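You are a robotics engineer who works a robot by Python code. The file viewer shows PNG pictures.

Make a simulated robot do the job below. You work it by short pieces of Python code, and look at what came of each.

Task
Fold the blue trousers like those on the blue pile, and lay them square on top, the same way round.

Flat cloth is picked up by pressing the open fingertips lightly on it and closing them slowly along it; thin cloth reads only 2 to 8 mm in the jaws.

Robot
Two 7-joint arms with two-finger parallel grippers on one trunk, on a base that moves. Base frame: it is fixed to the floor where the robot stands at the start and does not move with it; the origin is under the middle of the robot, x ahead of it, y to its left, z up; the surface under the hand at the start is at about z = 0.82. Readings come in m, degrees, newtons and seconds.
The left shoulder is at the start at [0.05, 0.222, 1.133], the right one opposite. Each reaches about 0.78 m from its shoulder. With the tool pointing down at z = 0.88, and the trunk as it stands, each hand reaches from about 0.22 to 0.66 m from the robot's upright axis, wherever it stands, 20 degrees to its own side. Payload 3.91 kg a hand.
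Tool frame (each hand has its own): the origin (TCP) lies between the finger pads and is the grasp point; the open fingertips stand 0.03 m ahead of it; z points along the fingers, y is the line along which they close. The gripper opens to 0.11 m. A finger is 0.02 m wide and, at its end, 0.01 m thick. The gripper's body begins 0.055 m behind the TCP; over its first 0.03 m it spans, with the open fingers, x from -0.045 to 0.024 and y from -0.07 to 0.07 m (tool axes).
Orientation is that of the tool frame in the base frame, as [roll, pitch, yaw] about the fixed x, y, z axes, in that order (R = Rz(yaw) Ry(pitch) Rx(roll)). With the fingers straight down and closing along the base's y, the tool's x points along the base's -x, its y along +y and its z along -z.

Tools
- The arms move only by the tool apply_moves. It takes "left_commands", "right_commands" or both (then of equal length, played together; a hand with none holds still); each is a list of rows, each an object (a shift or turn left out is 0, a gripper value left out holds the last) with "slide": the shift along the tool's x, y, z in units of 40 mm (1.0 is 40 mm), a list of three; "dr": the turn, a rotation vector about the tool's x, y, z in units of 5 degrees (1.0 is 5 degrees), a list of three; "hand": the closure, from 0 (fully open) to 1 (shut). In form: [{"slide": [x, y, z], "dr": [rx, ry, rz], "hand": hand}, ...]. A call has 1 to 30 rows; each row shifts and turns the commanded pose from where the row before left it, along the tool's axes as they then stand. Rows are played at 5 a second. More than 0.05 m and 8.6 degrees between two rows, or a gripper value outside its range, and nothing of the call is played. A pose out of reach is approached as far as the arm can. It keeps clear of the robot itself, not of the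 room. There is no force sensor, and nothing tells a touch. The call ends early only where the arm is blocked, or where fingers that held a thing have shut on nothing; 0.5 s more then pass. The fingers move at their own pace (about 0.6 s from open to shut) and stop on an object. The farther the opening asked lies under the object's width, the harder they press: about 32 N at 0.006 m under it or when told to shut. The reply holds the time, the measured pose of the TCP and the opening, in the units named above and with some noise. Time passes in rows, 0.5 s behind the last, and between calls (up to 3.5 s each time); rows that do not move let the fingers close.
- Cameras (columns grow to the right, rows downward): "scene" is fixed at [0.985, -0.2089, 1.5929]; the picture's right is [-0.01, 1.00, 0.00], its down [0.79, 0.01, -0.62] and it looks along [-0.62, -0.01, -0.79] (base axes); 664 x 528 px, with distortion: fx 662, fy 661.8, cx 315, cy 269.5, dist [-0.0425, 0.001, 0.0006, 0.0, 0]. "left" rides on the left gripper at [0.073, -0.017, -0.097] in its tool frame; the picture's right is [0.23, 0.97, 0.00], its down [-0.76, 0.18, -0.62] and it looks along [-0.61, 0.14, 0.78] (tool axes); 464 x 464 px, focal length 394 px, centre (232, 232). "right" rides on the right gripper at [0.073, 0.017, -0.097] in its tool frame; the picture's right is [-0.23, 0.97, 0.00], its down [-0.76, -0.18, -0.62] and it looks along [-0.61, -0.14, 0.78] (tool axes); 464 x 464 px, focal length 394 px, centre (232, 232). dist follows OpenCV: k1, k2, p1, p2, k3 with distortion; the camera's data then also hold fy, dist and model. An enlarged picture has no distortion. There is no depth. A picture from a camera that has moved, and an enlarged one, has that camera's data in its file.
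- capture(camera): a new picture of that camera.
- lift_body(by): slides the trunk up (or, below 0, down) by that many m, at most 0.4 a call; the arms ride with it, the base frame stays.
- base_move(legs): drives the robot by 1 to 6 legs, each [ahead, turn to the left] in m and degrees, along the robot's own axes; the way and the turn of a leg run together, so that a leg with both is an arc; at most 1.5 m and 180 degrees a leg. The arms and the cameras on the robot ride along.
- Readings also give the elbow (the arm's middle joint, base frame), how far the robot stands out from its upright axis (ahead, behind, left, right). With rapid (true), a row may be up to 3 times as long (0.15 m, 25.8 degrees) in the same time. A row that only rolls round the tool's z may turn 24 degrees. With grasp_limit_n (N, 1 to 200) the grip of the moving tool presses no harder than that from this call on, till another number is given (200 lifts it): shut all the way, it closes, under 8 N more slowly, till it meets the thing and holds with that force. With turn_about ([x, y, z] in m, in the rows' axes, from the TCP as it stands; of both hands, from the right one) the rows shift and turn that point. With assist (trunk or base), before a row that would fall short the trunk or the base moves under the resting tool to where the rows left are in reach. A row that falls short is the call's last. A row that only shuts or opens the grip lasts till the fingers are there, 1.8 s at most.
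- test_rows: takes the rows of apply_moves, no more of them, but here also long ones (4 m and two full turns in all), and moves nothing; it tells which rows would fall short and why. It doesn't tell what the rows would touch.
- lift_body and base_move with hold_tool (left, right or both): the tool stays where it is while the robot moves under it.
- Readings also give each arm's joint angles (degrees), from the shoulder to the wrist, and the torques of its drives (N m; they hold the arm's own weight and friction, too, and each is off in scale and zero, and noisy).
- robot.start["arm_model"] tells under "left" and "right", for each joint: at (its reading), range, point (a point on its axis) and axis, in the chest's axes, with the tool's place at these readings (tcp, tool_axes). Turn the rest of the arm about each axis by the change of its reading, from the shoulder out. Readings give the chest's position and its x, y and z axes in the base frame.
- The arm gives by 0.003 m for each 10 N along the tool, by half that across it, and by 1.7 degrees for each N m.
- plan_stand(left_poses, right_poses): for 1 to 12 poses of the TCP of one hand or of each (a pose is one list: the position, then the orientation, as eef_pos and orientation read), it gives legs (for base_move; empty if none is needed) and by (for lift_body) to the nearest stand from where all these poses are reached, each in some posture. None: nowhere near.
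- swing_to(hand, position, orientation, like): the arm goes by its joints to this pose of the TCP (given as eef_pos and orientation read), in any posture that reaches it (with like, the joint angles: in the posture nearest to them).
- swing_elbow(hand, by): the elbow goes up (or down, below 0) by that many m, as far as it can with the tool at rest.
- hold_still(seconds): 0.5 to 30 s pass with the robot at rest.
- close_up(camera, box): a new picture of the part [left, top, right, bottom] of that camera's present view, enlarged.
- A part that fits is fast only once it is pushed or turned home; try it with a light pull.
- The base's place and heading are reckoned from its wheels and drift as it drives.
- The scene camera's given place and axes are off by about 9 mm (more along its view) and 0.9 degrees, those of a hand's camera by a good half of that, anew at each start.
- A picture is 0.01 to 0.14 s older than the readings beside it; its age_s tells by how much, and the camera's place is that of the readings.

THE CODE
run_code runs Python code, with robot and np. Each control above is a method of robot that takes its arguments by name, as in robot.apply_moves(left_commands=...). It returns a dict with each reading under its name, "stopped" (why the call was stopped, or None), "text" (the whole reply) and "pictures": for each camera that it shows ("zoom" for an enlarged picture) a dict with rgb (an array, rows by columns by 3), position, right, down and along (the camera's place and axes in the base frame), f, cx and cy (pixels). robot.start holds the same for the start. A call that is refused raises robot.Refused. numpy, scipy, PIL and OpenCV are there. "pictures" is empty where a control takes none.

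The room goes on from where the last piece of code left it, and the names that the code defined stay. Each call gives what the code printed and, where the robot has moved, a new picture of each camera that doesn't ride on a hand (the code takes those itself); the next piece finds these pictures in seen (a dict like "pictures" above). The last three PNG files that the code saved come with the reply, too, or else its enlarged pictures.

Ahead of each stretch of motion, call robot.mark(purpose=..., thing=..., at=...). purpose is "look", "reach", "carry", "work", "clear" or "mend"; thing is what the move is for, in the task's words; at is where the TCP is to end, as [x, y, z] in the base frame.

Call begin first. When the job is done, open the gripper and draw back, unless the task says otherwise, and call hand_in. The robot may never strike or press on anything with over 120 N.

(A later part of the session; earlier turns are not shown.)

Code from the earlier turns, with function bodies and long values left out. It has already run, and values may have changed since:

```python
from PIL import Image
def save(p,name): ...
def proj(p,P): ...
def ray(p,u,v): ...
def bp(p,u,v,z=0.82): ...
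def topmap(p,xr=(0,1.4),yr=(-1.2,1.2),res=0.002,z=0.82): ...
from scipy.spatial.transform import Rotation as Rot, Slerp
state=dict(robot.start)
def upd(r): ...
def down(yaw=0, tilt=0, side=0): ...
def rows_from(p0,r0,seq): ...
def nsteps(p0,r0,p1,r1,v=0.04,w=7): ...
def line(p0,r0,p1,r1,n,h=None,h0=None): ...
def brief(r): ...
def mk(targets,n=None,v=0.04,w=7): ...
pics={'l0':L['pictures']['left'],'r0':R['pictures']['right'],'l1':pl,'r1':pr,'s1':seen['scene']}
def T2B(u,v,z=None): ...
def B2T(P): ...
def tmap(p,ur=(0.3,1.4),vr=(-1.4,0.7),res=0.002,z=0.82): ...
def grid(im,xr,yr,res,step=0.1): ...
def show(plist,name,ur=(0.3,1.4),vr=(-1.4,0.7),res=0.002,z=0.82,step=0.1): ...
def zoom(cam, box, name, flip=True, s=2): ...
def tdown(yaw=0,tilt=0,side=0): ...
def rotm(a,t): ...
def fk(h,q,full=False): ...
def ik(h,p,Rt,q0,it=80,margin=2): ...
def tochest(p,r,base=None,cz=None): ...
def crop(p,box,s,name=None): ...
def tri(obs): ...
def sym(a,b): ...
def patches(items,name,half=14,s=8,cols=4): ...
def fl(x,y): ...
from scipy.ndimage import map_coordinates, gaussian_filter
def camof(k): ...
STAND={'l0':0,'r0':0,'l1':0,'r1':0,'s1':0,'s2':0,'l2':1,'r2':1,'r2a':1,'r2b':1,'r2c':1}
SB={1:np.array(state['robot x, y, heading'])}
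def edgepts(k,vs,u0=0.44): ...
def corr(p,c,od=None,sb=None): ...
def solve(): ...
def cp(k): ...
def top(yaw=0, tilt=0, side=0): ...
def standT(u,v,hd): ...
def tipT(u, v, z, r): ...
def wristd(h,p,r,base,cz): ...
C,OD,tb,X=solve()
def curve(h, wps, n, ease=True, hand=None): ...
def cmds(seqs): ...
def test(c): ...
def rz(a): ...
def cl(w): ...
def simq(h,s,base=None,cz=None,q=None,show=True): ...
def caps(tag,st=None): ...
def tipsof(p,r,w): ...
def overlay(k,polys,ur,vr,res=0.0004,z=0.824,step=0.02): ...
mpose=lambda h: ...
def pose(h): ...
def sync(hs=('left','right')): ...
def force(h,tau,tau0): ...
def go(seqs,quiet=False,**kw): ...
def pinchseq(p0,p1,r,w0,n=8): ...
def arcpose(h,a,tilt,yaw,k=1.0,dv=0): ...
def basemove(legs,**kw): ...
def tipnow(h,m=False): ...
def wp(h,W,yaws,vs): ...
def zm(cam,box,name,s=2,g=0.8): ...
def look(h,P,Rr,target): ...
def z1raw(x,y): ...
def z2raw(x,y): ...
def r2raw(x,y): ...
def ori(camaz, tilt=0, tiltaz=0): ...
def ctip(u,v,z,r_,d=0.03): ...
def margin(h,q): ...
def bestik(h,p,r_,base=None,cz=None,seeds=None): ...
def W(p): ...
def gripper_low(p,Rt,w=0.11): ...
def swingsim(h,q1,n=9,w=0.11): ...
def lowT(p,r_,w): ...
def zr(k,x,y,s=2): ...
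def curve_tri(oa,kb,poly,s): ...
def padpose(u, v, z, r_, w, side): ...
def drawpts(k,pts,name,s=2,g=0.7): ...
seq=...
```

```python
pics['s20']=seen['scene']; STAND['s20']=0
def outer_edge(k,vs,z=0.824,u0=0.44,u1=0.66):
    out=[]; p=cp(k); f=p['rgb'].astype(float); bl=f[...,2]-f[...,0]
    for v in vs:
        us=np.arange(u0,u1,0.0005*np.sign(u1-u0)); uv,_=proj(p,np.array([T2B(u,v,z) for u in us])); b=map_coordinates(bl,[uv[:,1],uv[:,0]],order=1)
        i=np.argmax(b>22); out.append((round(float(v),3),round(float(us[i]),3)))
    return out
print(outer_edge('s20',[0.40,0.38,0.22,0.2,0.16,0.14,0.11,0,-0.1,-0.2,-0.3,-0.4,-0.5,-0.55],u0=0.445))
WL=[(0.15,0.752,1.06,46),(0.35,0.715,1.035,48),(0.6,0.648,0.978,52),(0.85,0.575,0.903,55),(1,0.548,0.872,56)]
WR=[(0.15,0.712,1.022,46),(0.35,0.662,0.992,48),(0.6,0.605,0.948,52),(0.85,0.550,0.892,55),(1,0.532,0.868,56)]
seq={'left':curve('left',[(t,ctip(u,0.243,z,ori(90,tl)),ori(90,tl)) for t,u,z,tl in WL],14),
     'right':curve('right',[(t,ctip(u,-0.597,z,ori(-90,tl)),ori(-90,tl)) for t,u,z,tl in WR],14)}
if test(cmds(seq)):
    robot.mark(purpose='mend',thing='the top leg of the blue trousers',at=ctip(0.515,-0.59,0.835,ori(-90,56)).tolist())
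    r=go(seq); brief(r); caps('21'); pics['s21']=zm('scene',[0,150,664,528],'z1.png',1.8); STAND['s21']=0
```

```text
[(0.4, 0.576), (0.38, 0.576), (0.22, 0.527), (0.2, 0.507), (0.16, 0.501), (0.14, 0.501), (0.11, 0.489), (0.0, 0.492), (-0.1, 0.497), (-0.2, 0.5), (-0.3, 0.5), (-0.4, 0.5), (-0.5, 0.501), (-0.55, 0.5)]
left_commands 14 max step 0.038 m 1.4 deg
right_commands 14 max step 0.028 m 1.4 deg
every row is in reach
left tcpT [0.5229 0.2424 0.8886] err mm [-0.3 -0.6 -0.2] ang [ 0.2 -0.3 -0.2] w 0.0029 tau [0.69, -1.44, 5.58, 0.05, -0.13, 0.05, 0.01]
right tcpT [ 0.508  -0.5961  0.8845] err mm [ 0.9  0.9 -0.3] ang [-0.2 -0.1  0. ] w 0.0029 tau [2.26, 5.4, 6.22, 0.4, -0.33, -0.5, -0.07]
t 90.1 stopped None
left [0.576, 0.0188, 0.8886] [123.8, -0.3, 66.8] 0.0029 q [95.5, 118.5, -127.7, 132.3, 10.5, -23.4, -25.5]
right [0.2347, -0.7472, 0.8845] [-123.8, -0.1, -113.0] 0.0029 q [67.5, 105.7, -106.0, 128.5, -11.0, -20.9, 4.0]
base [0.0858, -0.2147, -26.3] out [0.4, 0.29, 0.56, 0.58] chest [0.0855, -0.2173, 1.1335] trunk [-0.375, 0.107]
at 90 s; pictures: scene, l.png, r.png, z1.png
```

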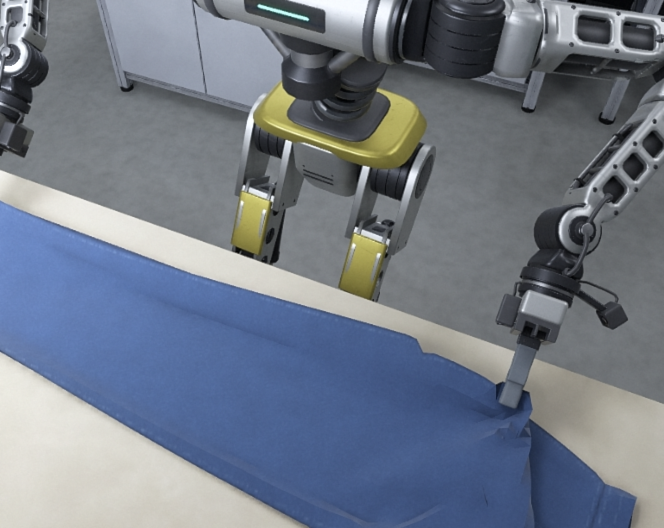

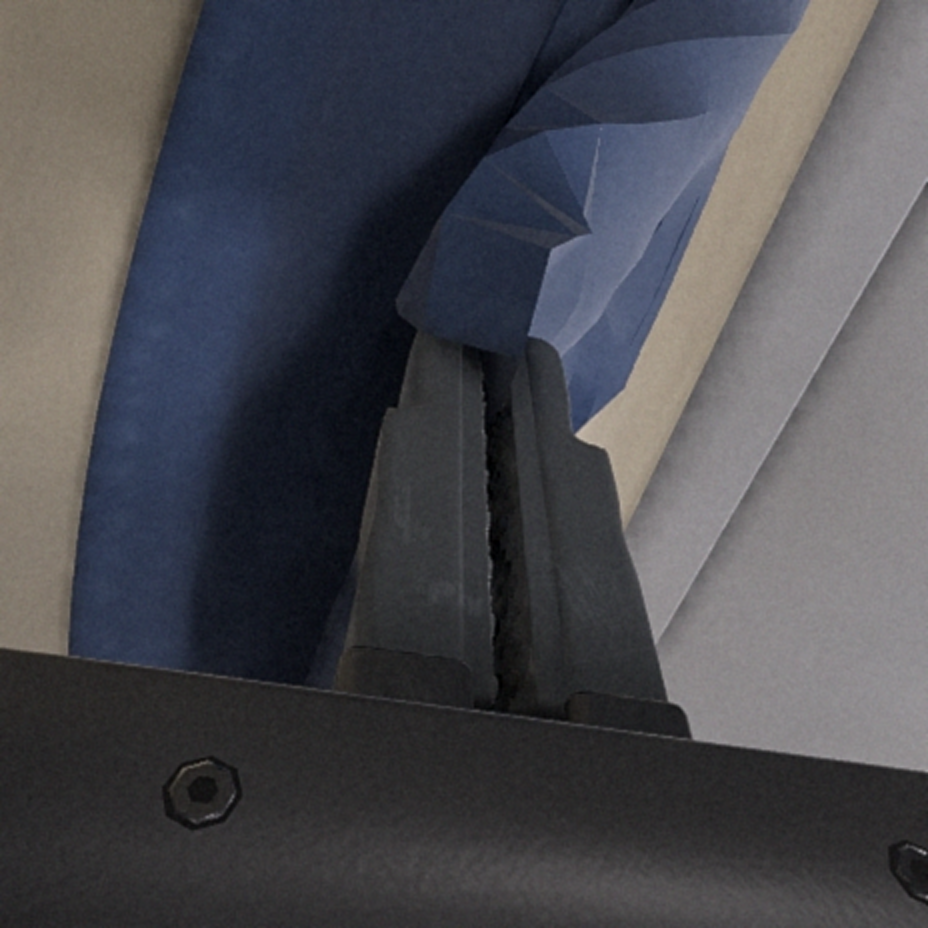

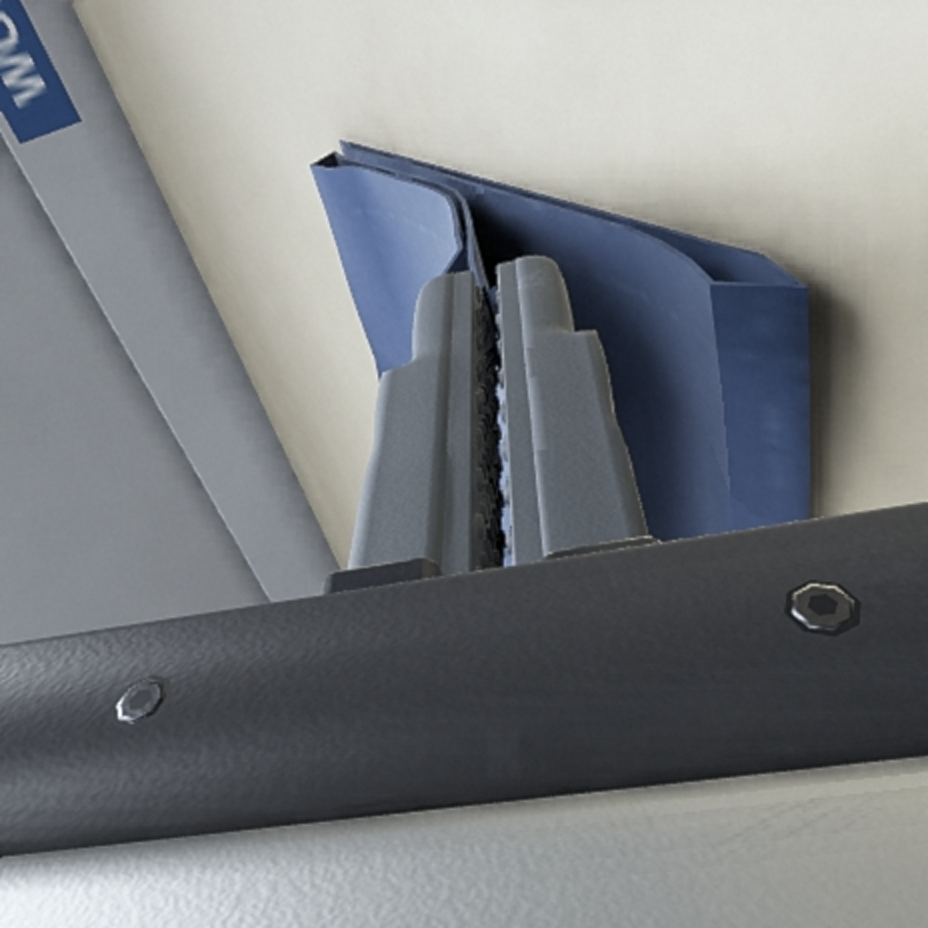

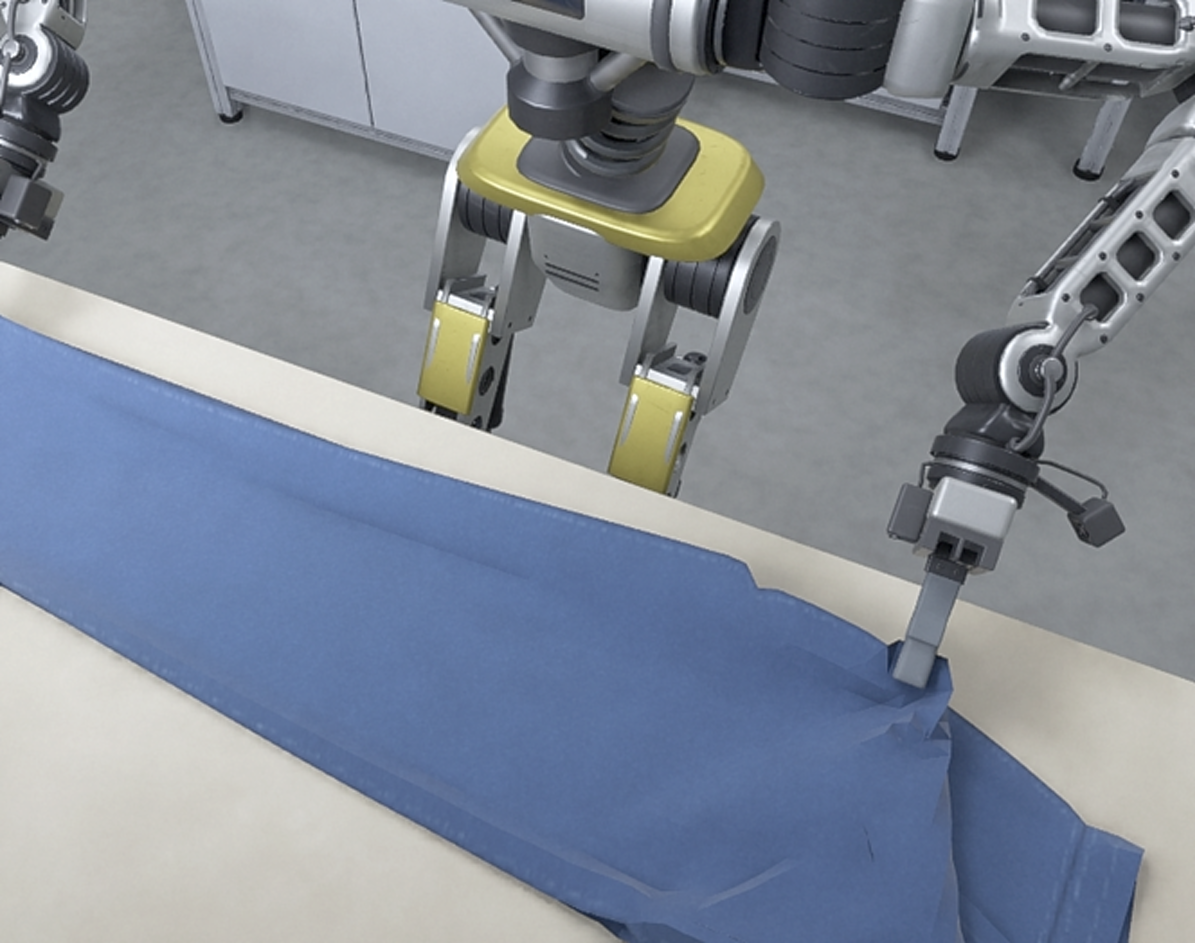

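```python
RL=ori(90,54); RR=ori(-90,54)
seq={'left':curve('left',[(1,ctip(0.533,0.242,0.845,RL),RL)],4),'right':curve('right',[(1,ctip(0.515,-0.593,0.842,RR),RR)],4)}
for h,rr,(u,v,z) in(('left',RL,(0.533,0.242,0.845)),('right',RR,(0.515,-0.593,0.842))):
    seq[h]+=[(ctip(u-0.002,v,z+0.004,rr),rr,cl(0.016))]*2+[(ctip(u-0.018,v,z+0.008,rr),rr,None),(ctip(u-0.036,v,z+0.014,rr),rr,None),(ctip(u-0.046,v,z+0.035,rr),rr,None),(ctip(u-0.046,v,z+0.06,rr),rr,None)]
    print(lowT(*seq[h][3][:2],0.003),lowT(*seq[h][4][:2],0.016))
if test(cmds(seq)):
    robot.mark(purpose='mend',thing='the top leg of the blue trousers',at=seq['right'][3][0].tolist())
    r=go({h:s[:4] for h,s in seq.items()})
    robot.mark(purpose='clear',thing='the top leg of the blue trousers',at=seq['right'][-1][0].tolist())
    r=go({h:s[4:] for h,s in seq.items()}); caps('22'); pics['s22']=zm('scene',[0,150,664,528],'z1.png',1.8); STAND['s22']=0
```

```text
[0.526 0.232 0.836] [0.52  0.232 0.834]
[ 0.508 -0.583  0.833] [ 0.502 -0.583  0.831]
left_commands 10 max step 0.025 m 0.6 deg
right_commands 10 max step 0.025 m 0.6 deg
every row is in reach
left tcpT [0.5079 0.2417 0.8622] err mm [-0.8 -0.3 -0.4] ang [ 0.  -0.2 -0.1] w 0.0029 tau [0.08, -1.71, 5.16, 1.23, 0.01, 0.06, 0.04]
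right tcpT [ 0.4917 -0.5923  0.8588] err mm [ 1.   0.7 -0.8] ang [-0.3 -0.2  0. ] w 0.0029 tau [1.24, 4.12, 6.41, 1.95, -0.17, -0.34, -0.1]
left tcpT [0.4618 0.2421 0.9227] err mm [-0.9  0.1  0.1] ang [-0.  -0.1 -0.1] w 0.0159 tau [-1.16, 0.49, 4.75, 0.42, -0.01, 0.39, 0.07]
right tcpT [ 0.4456 -0.5924  0.9196] err mm [ 0.9  0.6 -0. ] ang [ 0.1 -0.2 -0. ] w 0.0159 tau [-0.71, 5.56, 5.64, 1.51, -0.06, -0.19, -0.07]
at 93 s; pictures: scene, l.png, r.png, z1.png
```

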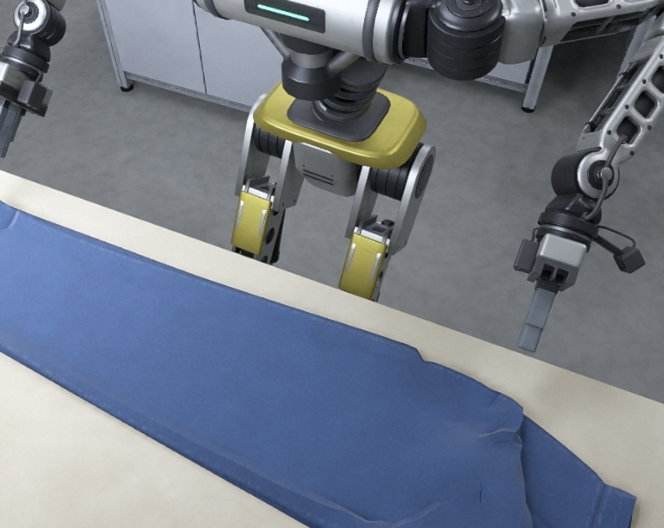

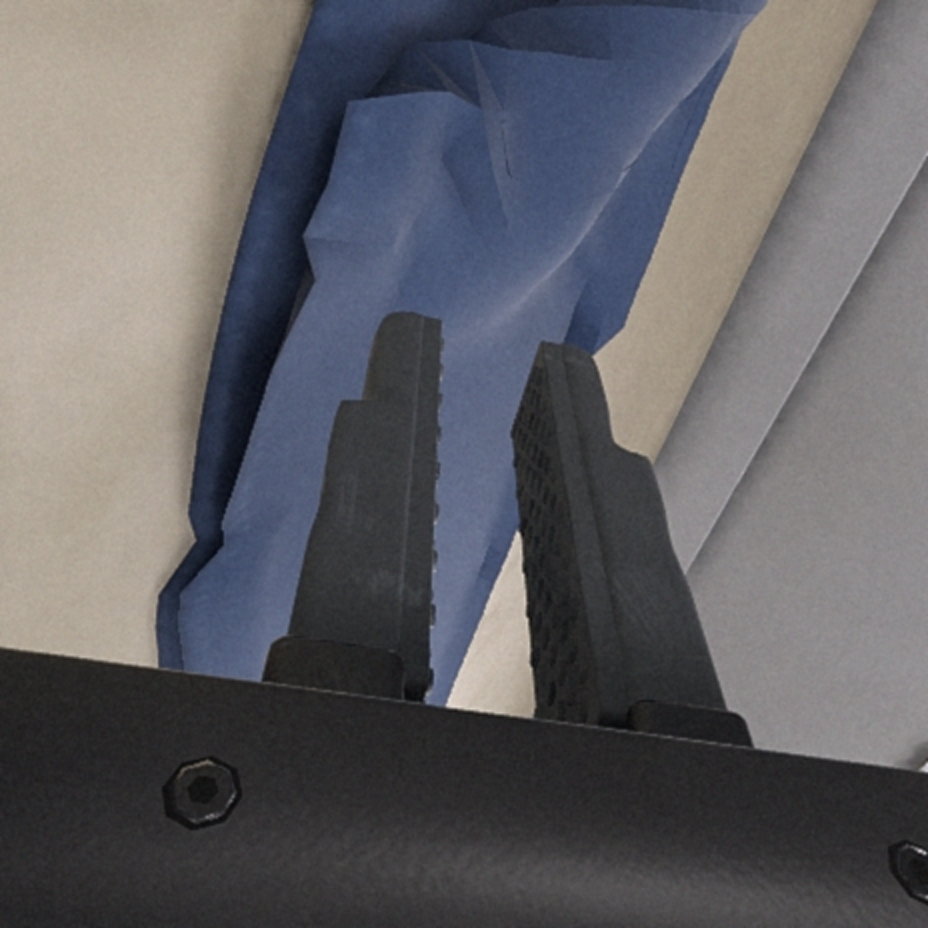

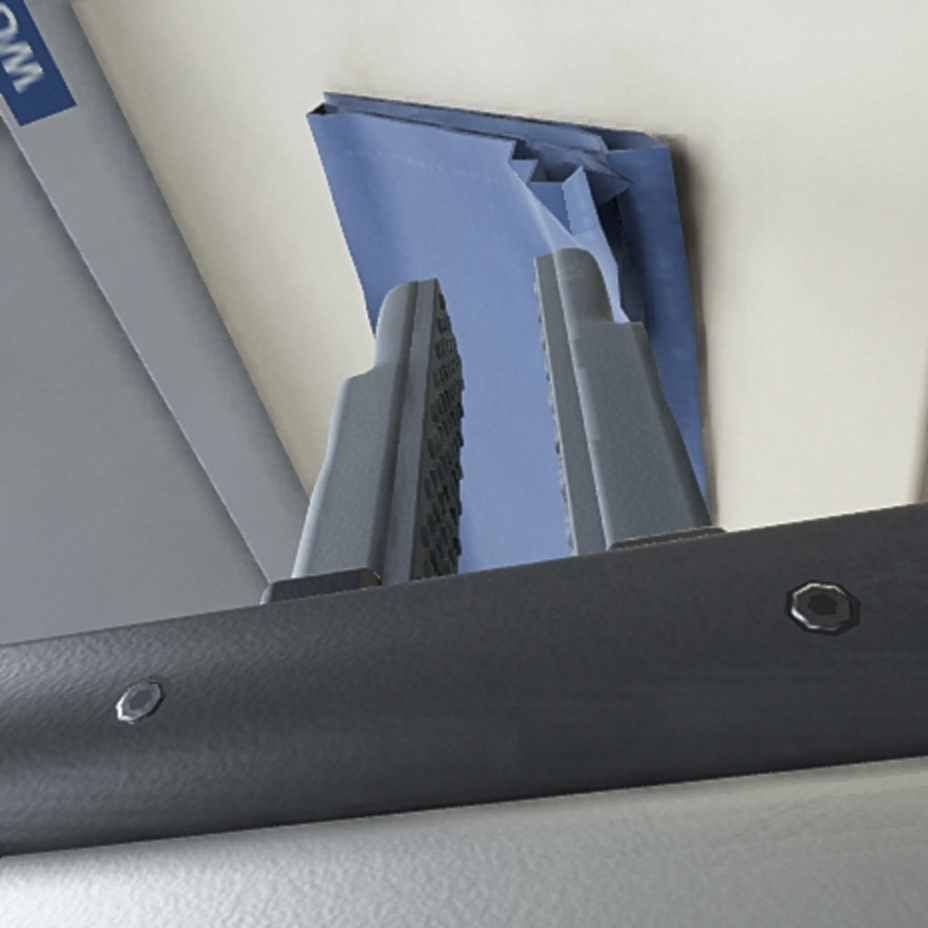

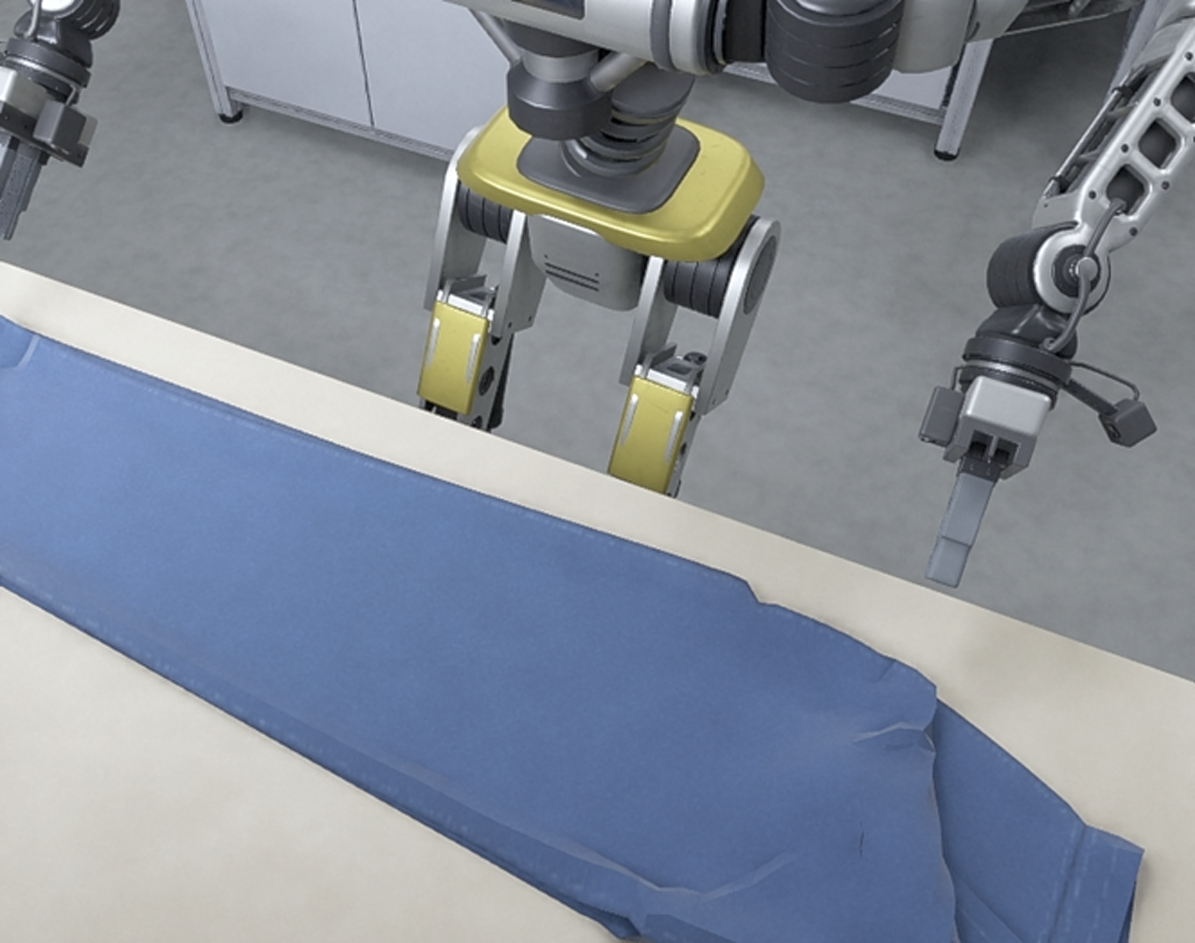

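```python
pics['r22a']=zm('right',[140,30,370,260],'z2.png',g=0.7); STAND['r22a']=max(SB)
show([cp('s22')],'m2.png',ur=(0.4,0.9),vr=(-0.62,0.48),res=0.0009,z=0.826,step=0.05)
def pathcheck(h,poses,base,q0,cz=None):
    q=np.array(q0,float); worst=999; err=0; qs=[]
    for p,r_ in poses:
        q,e,a=ik(h,*tochest(p,r_,base,cz),q); err=max(err,e+a*0.003); qs.append(q)
    return err,qs
HP=[(-0.58,0.822),(-0.46,1.0),(-0.33,1.06),(-0.2,1.01),(-0.02,0.84)]
for u0,v0,hd in[(0.163,-0.164,-20),(0.163,-0.164,-30),(0.163,-0.164,-40),(0.21,-0.195,-33),(0.24,-0.22,-35),(0.24,-0.22,-25),(0.22,-0.25,-25)]:
    base=standT(u0,v0,hd); o=[]
    for h,u,az,lean in[('left',0.675,0,15),('right',0.535,180,0)]:
        o.append([round(float(wristd(h,ctip(u,v,z,ori(az,lean)),ori(az,lean),base,None)),2) for v,z in HP])
    print(u0,v0,hd,o)
```

```text
0.163 -0.164 -20 [[0.7, 0.6, 0.51, 0.41, 0.35], [0.45, 0.42, 0.43, 0.45, 0.55]]
0.163 -0.164 -30 [[0.66, 0.56, 0.47, 0.37, 0.31], [0.49, 0.46, 0.47, 0.49, 0.57]]
0.163 -0.164 -40 [[0.63, 0.52, 0.43, 0.34, 0.29], [0.53, 0.49, 0.5, 0.51, 0.59]]
0.21 -0.195 -33 [[0.6, 0.5, 0.41, 0.31, 0.26], [0.45, 0.42, 0.44, 0.46, 0.57]]
0.24 -0.22 -35 [[0.56, 0.45, 0.36, 0.26, 0.23], [0.42, 0.39, 0.42, 0.46, 0.57]]
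0.24 -0.22 -25 [[0.6, 0.49, 0.4, 0.3, 0.25], [0.38, 0.35, 0.39, 0.43, 0.55]]
0.22 -0.25 -25 [[0.58, 0.47, 0.39, 0.3, 0.28], [0.39, 0.37, 0.42, 0.46, 0.59]]
at 93 s; pictures: z2.png, m2.png
```

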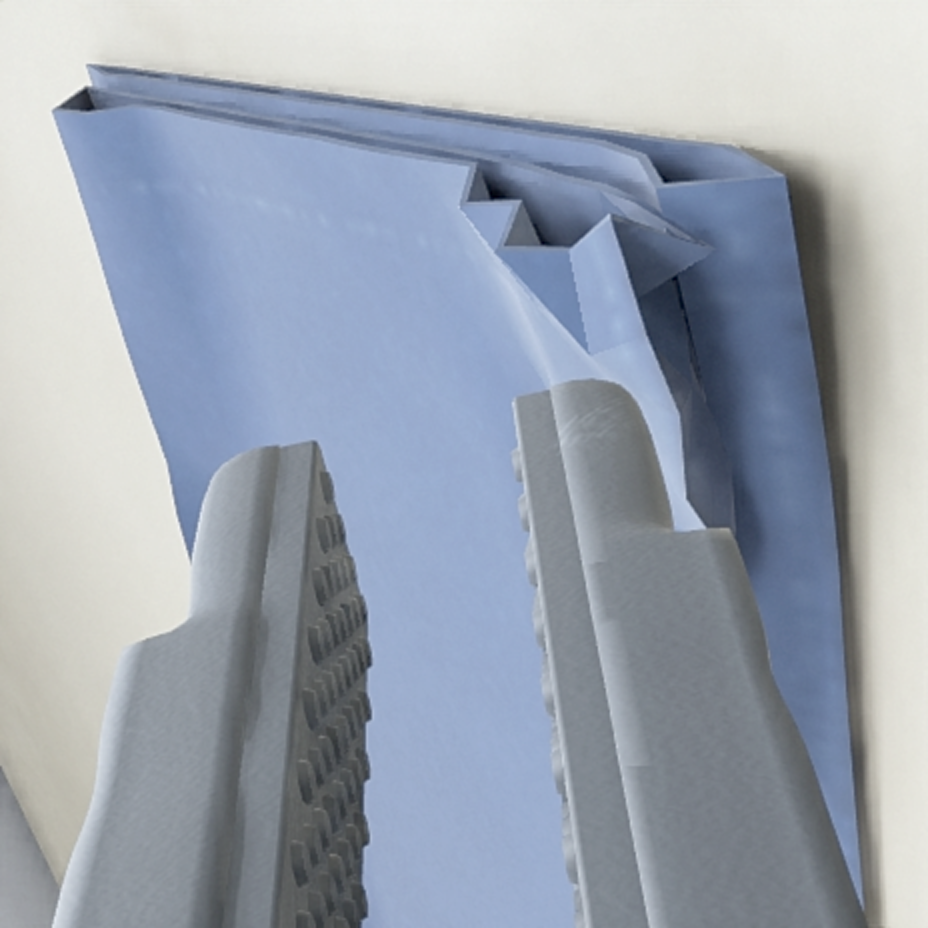

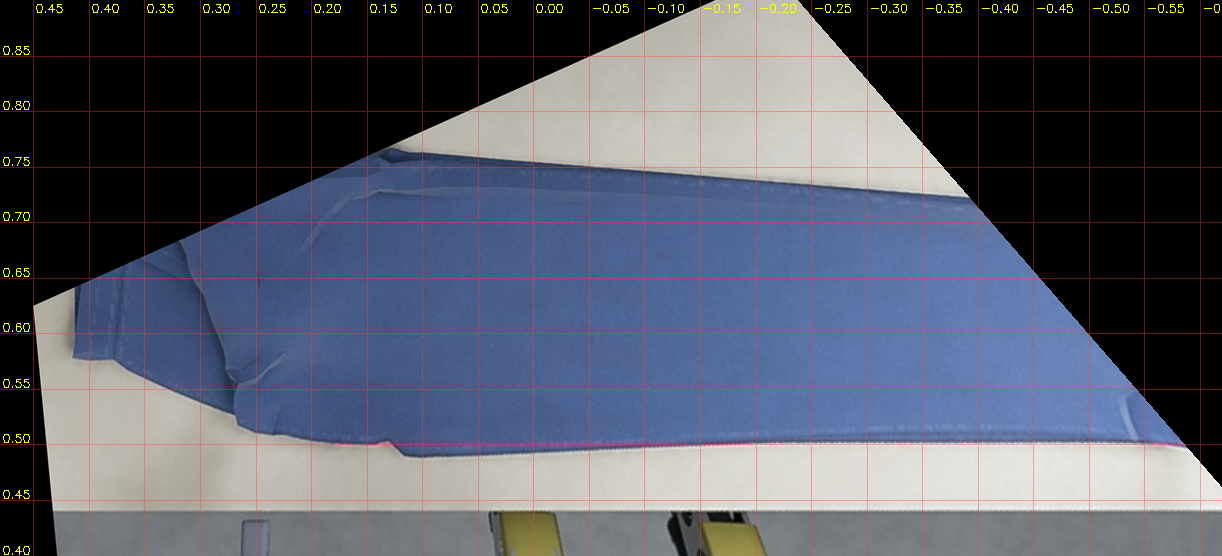

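```python
def virt(p,r_,base,dz=0):
    b=state['robot x, y, heading']; Rd=rz(b[2]-base[2])
    return Rd.apply(np.asarray(p)-[base[0],base[1],dz])+[b[0],b[1],0],Rd*r_
def vtest(plan,base,dz=0):
    c={h+'_commands':rows_from(*pose(h),[(*virt(p,r_,base,dz),None) for p,r_ in s]) for h,s in plan.items()}
    t=robot.test_rows(**c)['text']; print(t); return 'every row' in t
def ori2(camaz,lu=0,lv=0):
    # fingers leaned toward +u by lu, then toward +v by lv
    return Rot.from_rotvec(np.radians(lv)*T2B(1,0,0))*ori(camaz,lu)
S1=standT(0.229,-0.21,-35)
def hemplan(luL=22,luR=15):
    L=[(0.62,0.0,0.97,ori2(40,40)),(0.66,-0.3,0.95,ori2(10,30)),(0.675,-0.58,0.88,ori2(0,luL)),(0.675,-0.58,0.822,ori2(0,luL)),(0.675,-0.46,1.0,ori2(0,luL)),(0.675,-0.33,1.06,ori2(0,luL)),(0.675,-0.2,1.01,ori2(0,luL,-5)),(0.675,-0.02,0.84,ori2(0,luL,-15))]
    Rr=[(0.40,-0.70,0.93,ori2(-135,35)),(0.48,-0.64,0.92,ori2(-170,20)),(0.535,-0.58,0.88,ori2(180,luR)),(0.535,-0.58,0.822,ori2(180,luR)),(0.535,-0.46,1.0,ori2(180,luR)),(0.535,-0.33,1.06,ori2(180,luR)),(0.535,-0.2,1.01,ori2(180,luR+3)),(0.535,-0.02,0.84,ori2(180,luR+7))]
    return {'left':[(ctip(u,v,z,r_),r_) for u,v,z,r_ in L],'right':[(ctip(u,v,z,r_),r_) for u,v,z,r_ in Rr]}
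for a in[(22,15),(15,15),(25,25)]:
    pl_=hemplan(*a); print(a); vtest(pl_,S1)
for h in pl_:
    e,qs=pathcheck(h,hemplan()[h],S1,state[h+'_joint angles']); print(h,e); print(np.round(qs))
```

```text
(22, 15)
left hand would fall short: row 1, 2, 3, 4, 5, 6, 7, 8 (row 1: joint 4 at its end (1 is at the shoulder); short by 0.113 m and 36.0 degrees; another posture of the arm reaches the last pose; with assist the robot looks for a place from which the rows are in reach)
right hand would fall short: row 8 (row 8: the arm would meet the robot's body; short by 0.217 m and 3.0 degrees; no clear posture reaches the last pose from here; with assist the robot looks for a place from which the rows are in reach)
(15, 15)
left hand would fall short: row 1, 2, 3, 4, 5, 6, 7, 8 (row 1: joint 4 at its end (1 is at the shoulder); short by 0.113 m and 36.0 degrees; another posture of the arm reaches the last pose; with assist the robot looks for a place from which the rows are in reach)
right hand would fall short: row 8 (row 8: the arm would meet the robot's body; short by 0.217 m and 3.0 degrees; no clear posture reaches the last pose from here; with assist the robot looks for a place from which the rows are in reach)
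(25, 25)
left hand would fall short: row 1, 2, 3, 4, 5, 6, 7, 8 (row 1: joint 4 at its end (1 is at the shoulder); short by 0.113 m and 36.0 degrees; another posture of the arm reaches the last pose; with assist the robot looks for a place from which the rows are in reach)
right hand would fall short: row 7, 8 (row 7: the arm would meet the robot's body; short by 0.006 m and 0.0 degrees; no clear posture reaches the last pose from here; with assist the robot looks for a place from which the rows are in reach)
left 0.12601921335753424
[[  72.  145.  -74.  142.   99.  -53. -110.]
 [  82.   39.  -81.  129.   62. -113.  -53.]
 [  82.  -14.  -86.   42.   58.  -89.  -89.]
 [  76.  -16.  -89.   36.   56.  -82.  -89.]
 [  90.   13.  -77.   87.   68. -109.  -77.]
 [ 101.   36.  -77.  112.   84. -113.  -72.]
 [  93.   68.  -73.  138.   83. -103.  -77.]
 [  71.  122. -105.  141.   55.  -40. -109.]]
right 0.4580763638610657
[[-22. 145. -17. 124.  48.  12.  19.]
 [-39. 144.  20. 117. 113. -28.   4.]
 [-64. 145.  49. 109.  94. -47.  34.]
 [-64. 145.  39. 112.  87. -34.  38.]
 [-64. 145.  78. 120.  98. -68.  49.]
 [-49. 145.  78. 125. 107. -56.  66.]
 [-52. 145.  76. 139.  93. -36.  75.]
 [-64. 145.  61. 142.  85. -17.  64.]]
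at 93 s; pictures: scene
```

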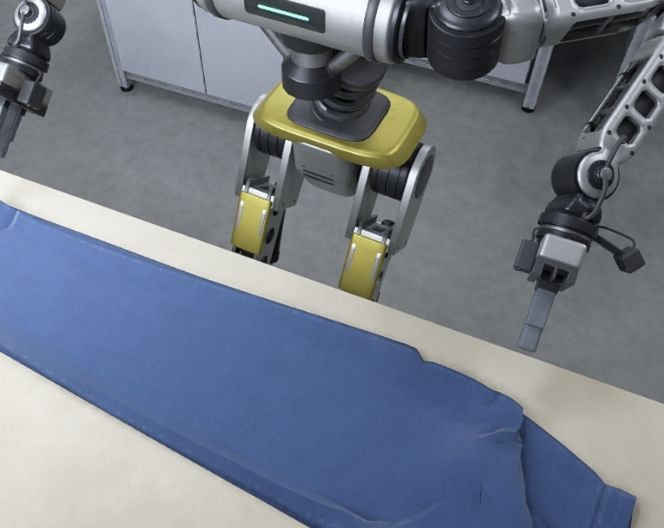

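```python
S1=standT(0.163,-0.164,-54); S1b=standT(0.163,-0.164,-12)
def mkplan(d): return {h:[(ctip(u,v,z,r_),r_) for u,v,z,r_ in s] for h,s in d.items()}
def cat(*ps): 
    return {h:[virt(p,r_,b) for pl_,b in ps for p,r_ in pl_[h]] for h in ps[0][0]}
def ctest(plan):
    c={h+'_commands':rows_from(*pose(h),[(p,r_,None) for p,r_ in s]) for h,s in plan.items()}
    t=robot.test_rows(**c)['text']; print(t); return 'every row' in t
def inbase(p,r_,base):  # pose that the present one becomes when the robot rides to 'base'
    b=state['robot x, y, heading']; Rd=rz(base[2]-b[2]); return Rd.apply(p-[b[0],b[1],0])+[base[0],base[1],0],Rd*r_
for h in('left','right'): print(h,B2T(inbase(*pose(h),S1)[0]))
P1=mkplan({'left':[(0.72,-0.40,0.93,ori2(18,28,-18)),(0.675,-0.58,0.88,ori2(0,25)),(0.675,-0.58,0.822,ori2(0,25)),(0.675,-0.50,0.95,ori2(0,27)),(0.675,-0.36,1.04,ori2(0,30))],
 'right':[(0.33,-0.68,0.92,ori2(-160,25,-20)),(0.535,-0.58,0.88,ori2(180,18)),(0.535,-0.58,0.822,ori2(180,18)),(0.535,-0.50,0.95,ori2(180,20)),(0.535,-0.36,1.04,ori2(180,22))]})
Pm=mkplan({'left':[(0.675,-0.36,1.04,ori2(0,30))],'right':[(0.535,-0.36,1.04,ori2(180,22))]})
P2=mkplan({'left':[(0.675,-0.36,1.04,ori2(0,30)),(0.675,-0.2,1.01,ori2(0,25,-5)),(0.675,-0.02,0.84,ori2(0,20,-15))],'right':[(0.535,-0.36,1.04,ori2(180,22)),(0.535,-0.2,1.01,ori2(180,20)),(0.535,-0.02,0.84,ori2(180,18,-10))]})
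plan=cat((P1,S1),(Pm,standT(0.163,-0.164,-40)),(Pm,standT(0.163,-0.164,-26)),(P2,S1b)); ctest(plan)
for h in plan:
    q0=[80,60,-80,80,80,-80,-70 if h=='left' else 0]
    e,qs=pathcheck(h,plan[h][1:],None,q0); print(h,e); print(np.round(qs))
```

```text
left [ 0.66718815 -0.13882306  0.92263356]
right [ 0.00963072 -0.65376696  0.91963356]
right hand would fall short: row 10 (row 10: joint 2 at its end (1 is at the shoulder); short by 0.049 m and 2.0 degrees; no clear posture reaches the last pose from here; it does with the tool turned by [14.0, -3.0, 5.0] degrees about the base axes; with assist the robot looks for a place from which the rows are in reach)
left 0.0001093026398565726
[[  85.   10.  -92.   48.   63.  -86.  -86.]
 [  79.    8.  -94.   43.   61.  -80.  -85.]
 [  92.   29.  -90.   81.   65.  -98.  -76.]
 [ 102.   53.  -85.  113.   73. -111.  -73.]
 [ 101.   32.  -86.   99.   71. -106.  -79.]
 [ 101.   12.  -86.   83.   70. -100.  -87.]
 [ 101.   -8.  -86.   65.   69.  -94.  -97.]
 [  96.   27.  -83.  101.   72.  -92.  -94.]
 [  73.   65.  -88.  114.   66.  -58. -112.]]
right 0.06490856070771502
[[  80.    6.  -82.   64.   77.  -74.    4.]
 [  75.    4.  -85.   60.   74.  -68.    2.]
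 [  86.    4.  -80.   79.   77.  -80.   20.]
 [  96.   -9.  -74.   86.   80.  -89.   41.]
 [  94.    7.  -74.   99.   80.  -92.   51.]
 [  93.   24.  -72.  112.   81.  -97.   60.]
 [  92.   41.  -69.  124.   84. -101.   69.]
 [  94.    9.  -77.  112.   78. -101.   88.]
 [  61.  -21.  -84.   78.   42. -105.   82.]]
at 93 s; pictures: scene
```

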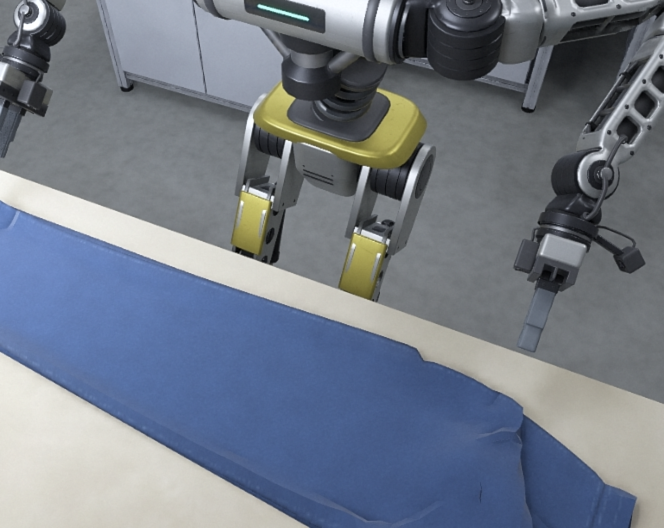

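```python
P1=mkplan({'left':[(0.72,-0.40,0.93,ori2(18,28,-18)),(0.675,-0.58,0.88,ori2(0,25)),(0.675,-0.58,0.822,ori2(0,25)),(0.675,-0.50,0.95,ori2(0,27)),(0.675,-0.33,1.04,ori2(0,30))],
 'right':[(0.33,-0.68,0.92,ori2(-160,25,-20)),(0.535,-0.58,0.88,ori2(180,18)),(0.535,-0.58,0.822,ori2(180,18)),(0.535,-0.50,0.95,ori2(180,20)),(0.535,-0.33,1.04,ori2(180,22))]})
Pm=mkplan({'left':[(0.675,-0.33,1.04,ori2(0,30))],'right':[(0.535,-0.33,1.04,ori2(180,22))]})
for hd in(0,5):
  for lv in(0,-15):
    P2=mkplan({'left':[(0.675,-0.33,1.04,ori2(0,30)),(0.675,-0.2,1.01,ori2(0,25,-5)),(0.675,-0.02,0.84,ori2(0,20,-15))],'right':[(0.535,-0.33,1.04,ori2(180,22)),(0.535,-0.2,1.01,ori2(180,20)),(0.535,-0.02,0.84,ori2(180,18,lv))]})
    plan=cat((P1,S1),(Pm,standT(0.163,-0.164,-36)),(Pm,standT(0.163,-0.164,-18)),(P2,standT(0.163,-0.164,hd))); print(hd,lv); ctest(plan)
```

```text
0 0
every row is in reach
0 -15
every row is in reach
5 0
left hand would fall short: row 8 (row 8: joint 2 at its end (1 is at the shoulder); short by 0.011 m and 1.0 degrees; another posture of the arm reaches the last pose; with assist the robot looks for a place from which the rows are in reach)
5 -15
left hand would fall short: row 8 (row 8: joint 2 at its end (1 is at the shoulder); short by 0.011 m and 1.0 degrees; another posture of the arm reaches the last pose; with assist the robot looks for a place from which the rows are in reach)
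at 93 s; pictures: scene
```

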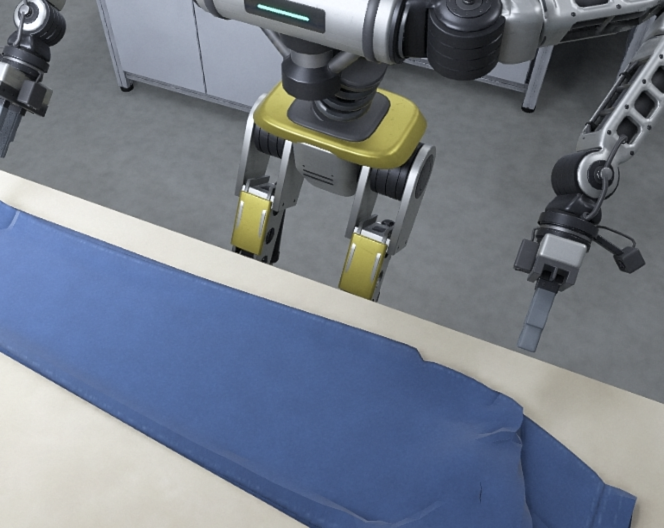

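```python
robot.mark(purpose='reach',thing='the hems of the blue trousers',at=ctip(0.535,-0.58,0.88,ori2(180,18)).tolist())
r=basemove([[0,-50.7]])
RL=ori2(0,25); RR=ori2(180,18)
seq={'left':curve('left',[(0.55,*P1['left'][0]),(1,ctip(0.675,-0.578,0.885,RL),RL)],20,hand=([0,1],[cl(0.016),cl(0.045)])),
     'right':curve('right',[(0.55,*P1['right'][0]),(1,ctip(0.535,-0.578,0.885,RR),RR)],20,hand=([0,1],[cl(0.016),cl(0.045)]))}
for i in range(0,20,4): print(lowT(*seq['left'][i][:2],0.045))
if test(cmds(seq)):
    r=go(seq); brief(r); caps('23')
```

```text
t 96.2 stopped None
left [0.5623, -0.3861, 0.9221] [125.9, -0.1, 16.6] 0.0159 q [75.7, 131.3, -111.8, 141.8, 14.4, -16.8, -26.4]
right [-0.2418, -0.6087, 0.9195] [-125.9, 0.2, -163.4] 0.0159 q [58.2, 121.6, -98.8, 138.9, -12.2, -15.0, 5.4]
base [0.0868, -0.218, -76.3] out [0.34, 0.29, 0.52, 0.54] chest [0.0854, -0.2173, 1.1335] trunk [-0.376, 0.107]
standT [ 0.16507921 -0.1667546 ] -53.3
[ 0.669 -0.159  0.882]
[ 0.688 -0.235  0.899]
[ 0.701 -0.333  0.91 ]
[ 0.7   -0.427  0.911]
[ 0.681 -0.507  0.894]
left_commands 20 max step 0.028 m 4.2 deg
right_commands 20 max step 0.033 m 4.6 deg
every row is in reach
left tcpT [ 0.6625 -0.5781  0.913 ] err mm [ 0.1 -0.1  0.8] ang [-0.1  0.  -0.1] w 0.0449 tau [15.91, -0.87, 4.47, 0.2, -0.28, -0.1, 0.11]
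right tcpT [ 0.5259 -0.5775  0.9148] err mm [0.1 0.5 1.3] ang [-0.1  0.2 -0.1] w 0.0449 tau [12.43, -1.75, 5.07, 5.4, 0.1, 0.42, -0.03]
t 100.8 stopped None
left [0.3839, -0.791, 0.913] [179.9, -25.0, -23.1] 0.0449 q [82.2, 10.9, -84.1, 50.4, 56.3, -89.7, -87.0]
right [0.2584, -0.7371, 0.9148] [-179.8, 17.9, 157.0] 0.0449 q [64.3, -0.5, -52.9, 65.9, 49.9, -90.8, -2.8]
base [0.0868, -0.218, -76.4] out [0.67, 0.29, 0.32, 0.29] chest [0.0854, -0.2173, 1.1335] trunk [-0.376, 0.107]
at 101 s; pictures: scene, l.png, r.png
```

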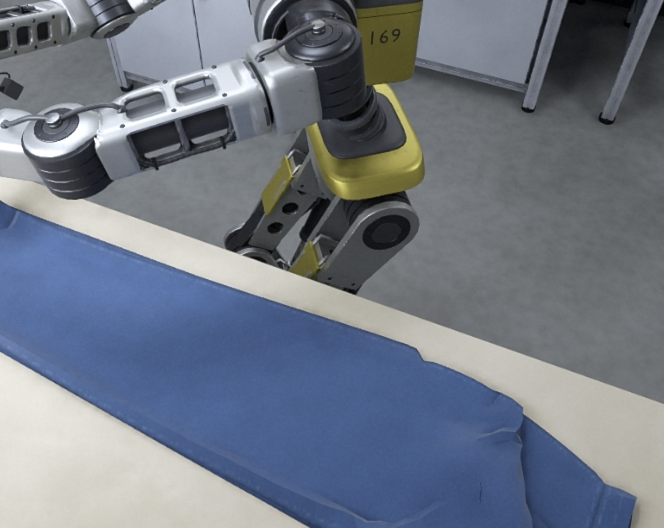

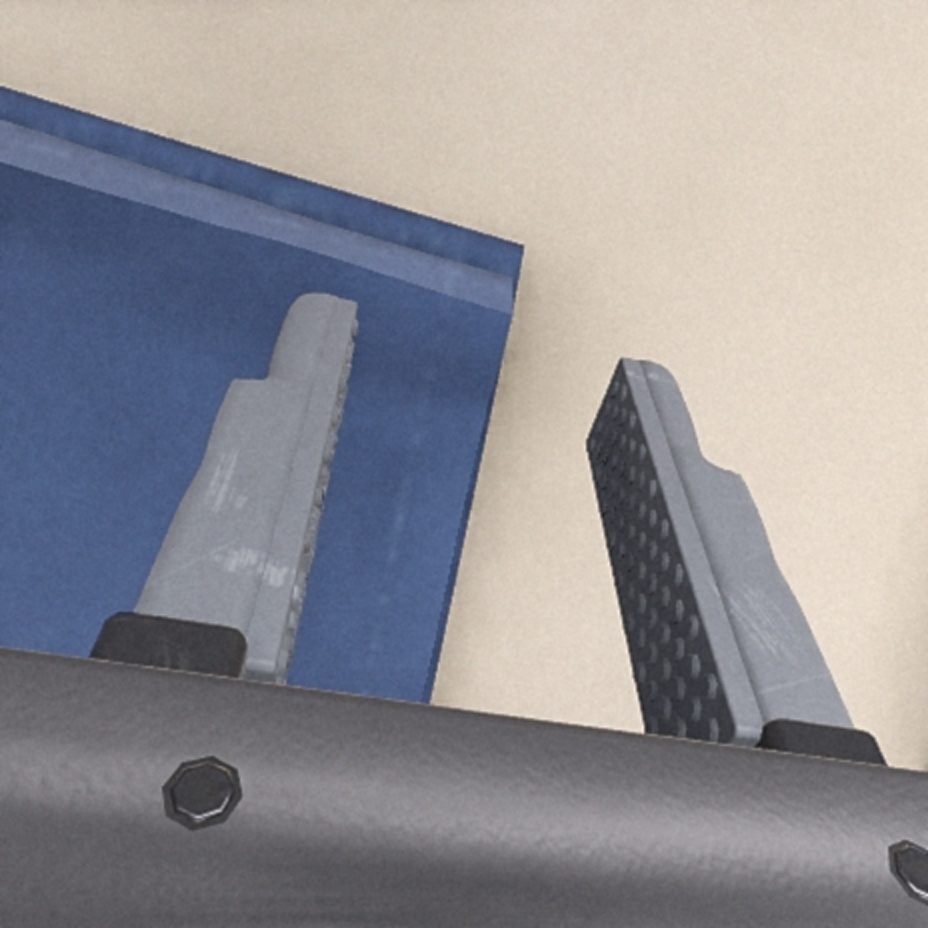

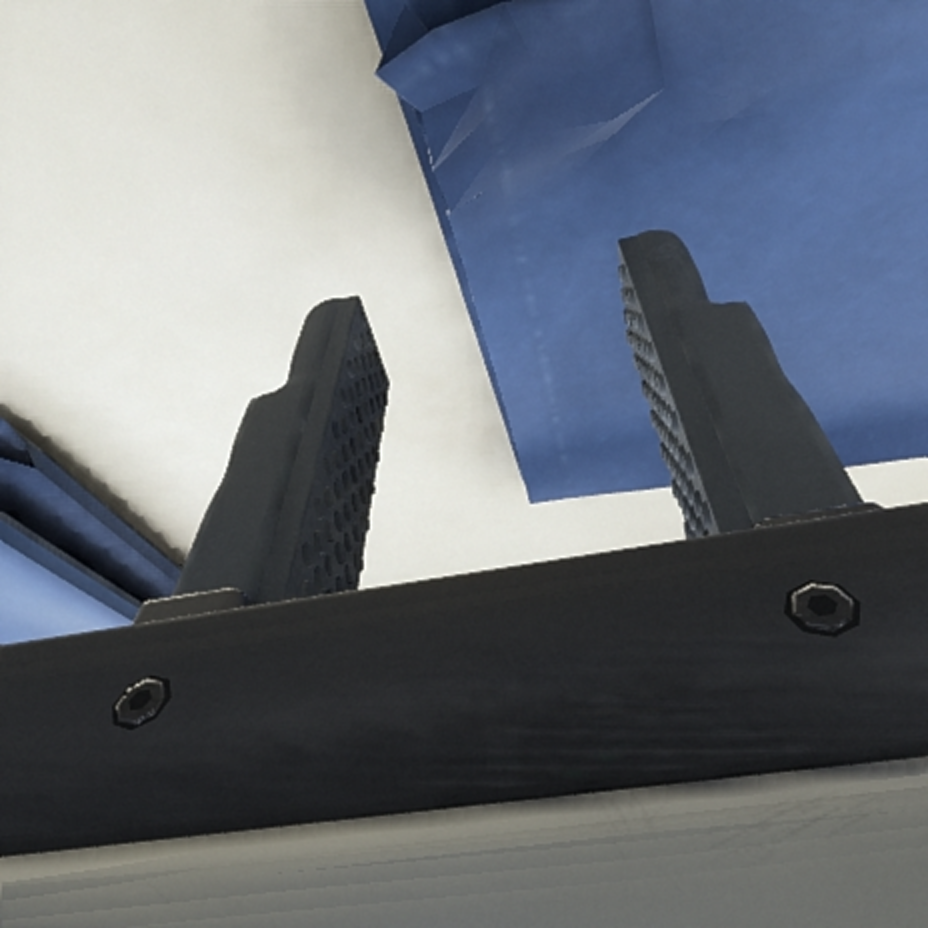

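```python
for s_ in list(OD):
    if s_>=max(SB): OD[s_]=np.zeros(3)
Image.fromarray(np.hstack([overlay('l23',tipsof(*pose('left'),0.045),(0.48,0.74),(-0.68,-0.48),res=0.0004,z=0.826),overlay('r23',tipsof(*pose('right'),0.045),(0.48,0.74),(-0.68,-0.48),res=0.0004,z=0.826)])).save('m.png')
print(tri([zr('l23',523,245),zr('r23',530,503)]))
print(B2T(tri([zr('l23',523,245),zr('r23',530,503)])[0]))
```

```text
(array([ 0.41736884, -0.81823311,  0.82615807]), [array([2.2, 0.4]), array([ 1.4, -0.4])])
[ 0.70389919 -0.59010856  0.82615807]
at 101 s; pictures: m.png
```

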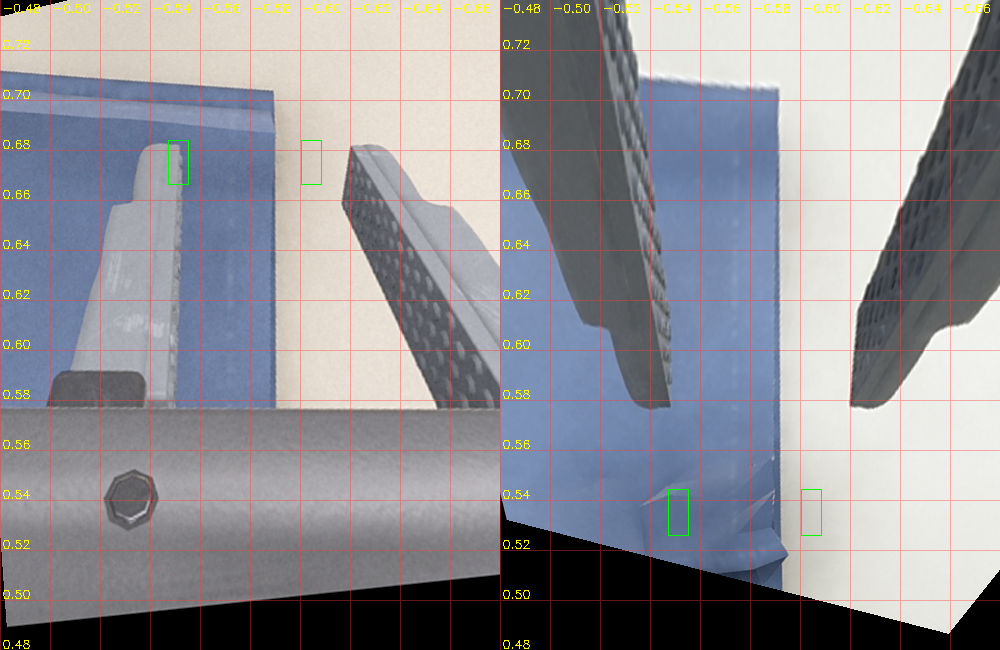

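```python
RL=ori2(0,22); RR=ori2(180,15)
uL,uR,vc=0.668,0.532,-0.5615   # u of the lowest fingertip edge
def both(zL,zR,v=vc,n=3): return {'left':curve('left',[(1,tipT(uL,v,zL,RL),RL)],n),'right':curve('right',[(1,tipT(uR,v,zR,RR),RR)],n)}
seq=both(0.830,0.830,n=6)
if test(cmds(seq)):
    robot.mark(purpose='reach',thing='the hems of the blue trousers',at=tipT(uR,vc,0.823,RR).tolist())
    r=go(seq); tau0={h:r[h+'_joint torques'] for h in('left','right')}
    r=go(both(0.822,0.822))
    for h in tau0: print(h,force(h,r[h+'_joint torques'],tau0[h]),tipnow(h,True))
    caps('24')
```

```text
left_commands 6 max step 0.011 m 0.6 deg
right_commands 6 max step 0.011 m 0.6 deg
every row is in reach
left tcpT [ 0.6656 -0.5623  0.8622] err mm [ 0.1 -0.8  0.8] ang [-0.1 -0.1 -0.1] w 0.0449 tau [15.9, -1.5, 4.53, 0.07, -0.21, -0.12, 0.02]
right tcpT [ 0.5326 -0.5609  0.8624] err mm [-0.8  0.6  1. ] ang [ 0.  -0.1 -0.1] w 0.0449 tau [12.6, -3.25, 4.84, 5.11, 0.18, 0.26, 0.01]
left tcpT [ 0.665  -0.5621  0.8562] err mm [-0.6 -0.6  2.8] ang [-0.4 -0.2 -0.1] w 0.0449 tau [12.93, -1.19, 3.54, 0.02, 0.39, -0.01, 0.07]
right tcpT [ 0.5324 -0.5611  0.8562] err mm [-1.   0.4  2.8] ang [-0.1 -0.2 -0. ] w 0.0449 tau [10.96, -3.27, 3.79, 4.63, 0.24, 0.11, -0.05]
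left [ 0.45995081 -0.17162349  5.05418553] [ 0.6676075  -0.56230353  0.82483926]
right [ 0.65056901 -0.56697518  3.18476748] [ 0.53114749 -0.5610567   0.82475871]
at 104 s; pictures: scene, l.png, r.png
```

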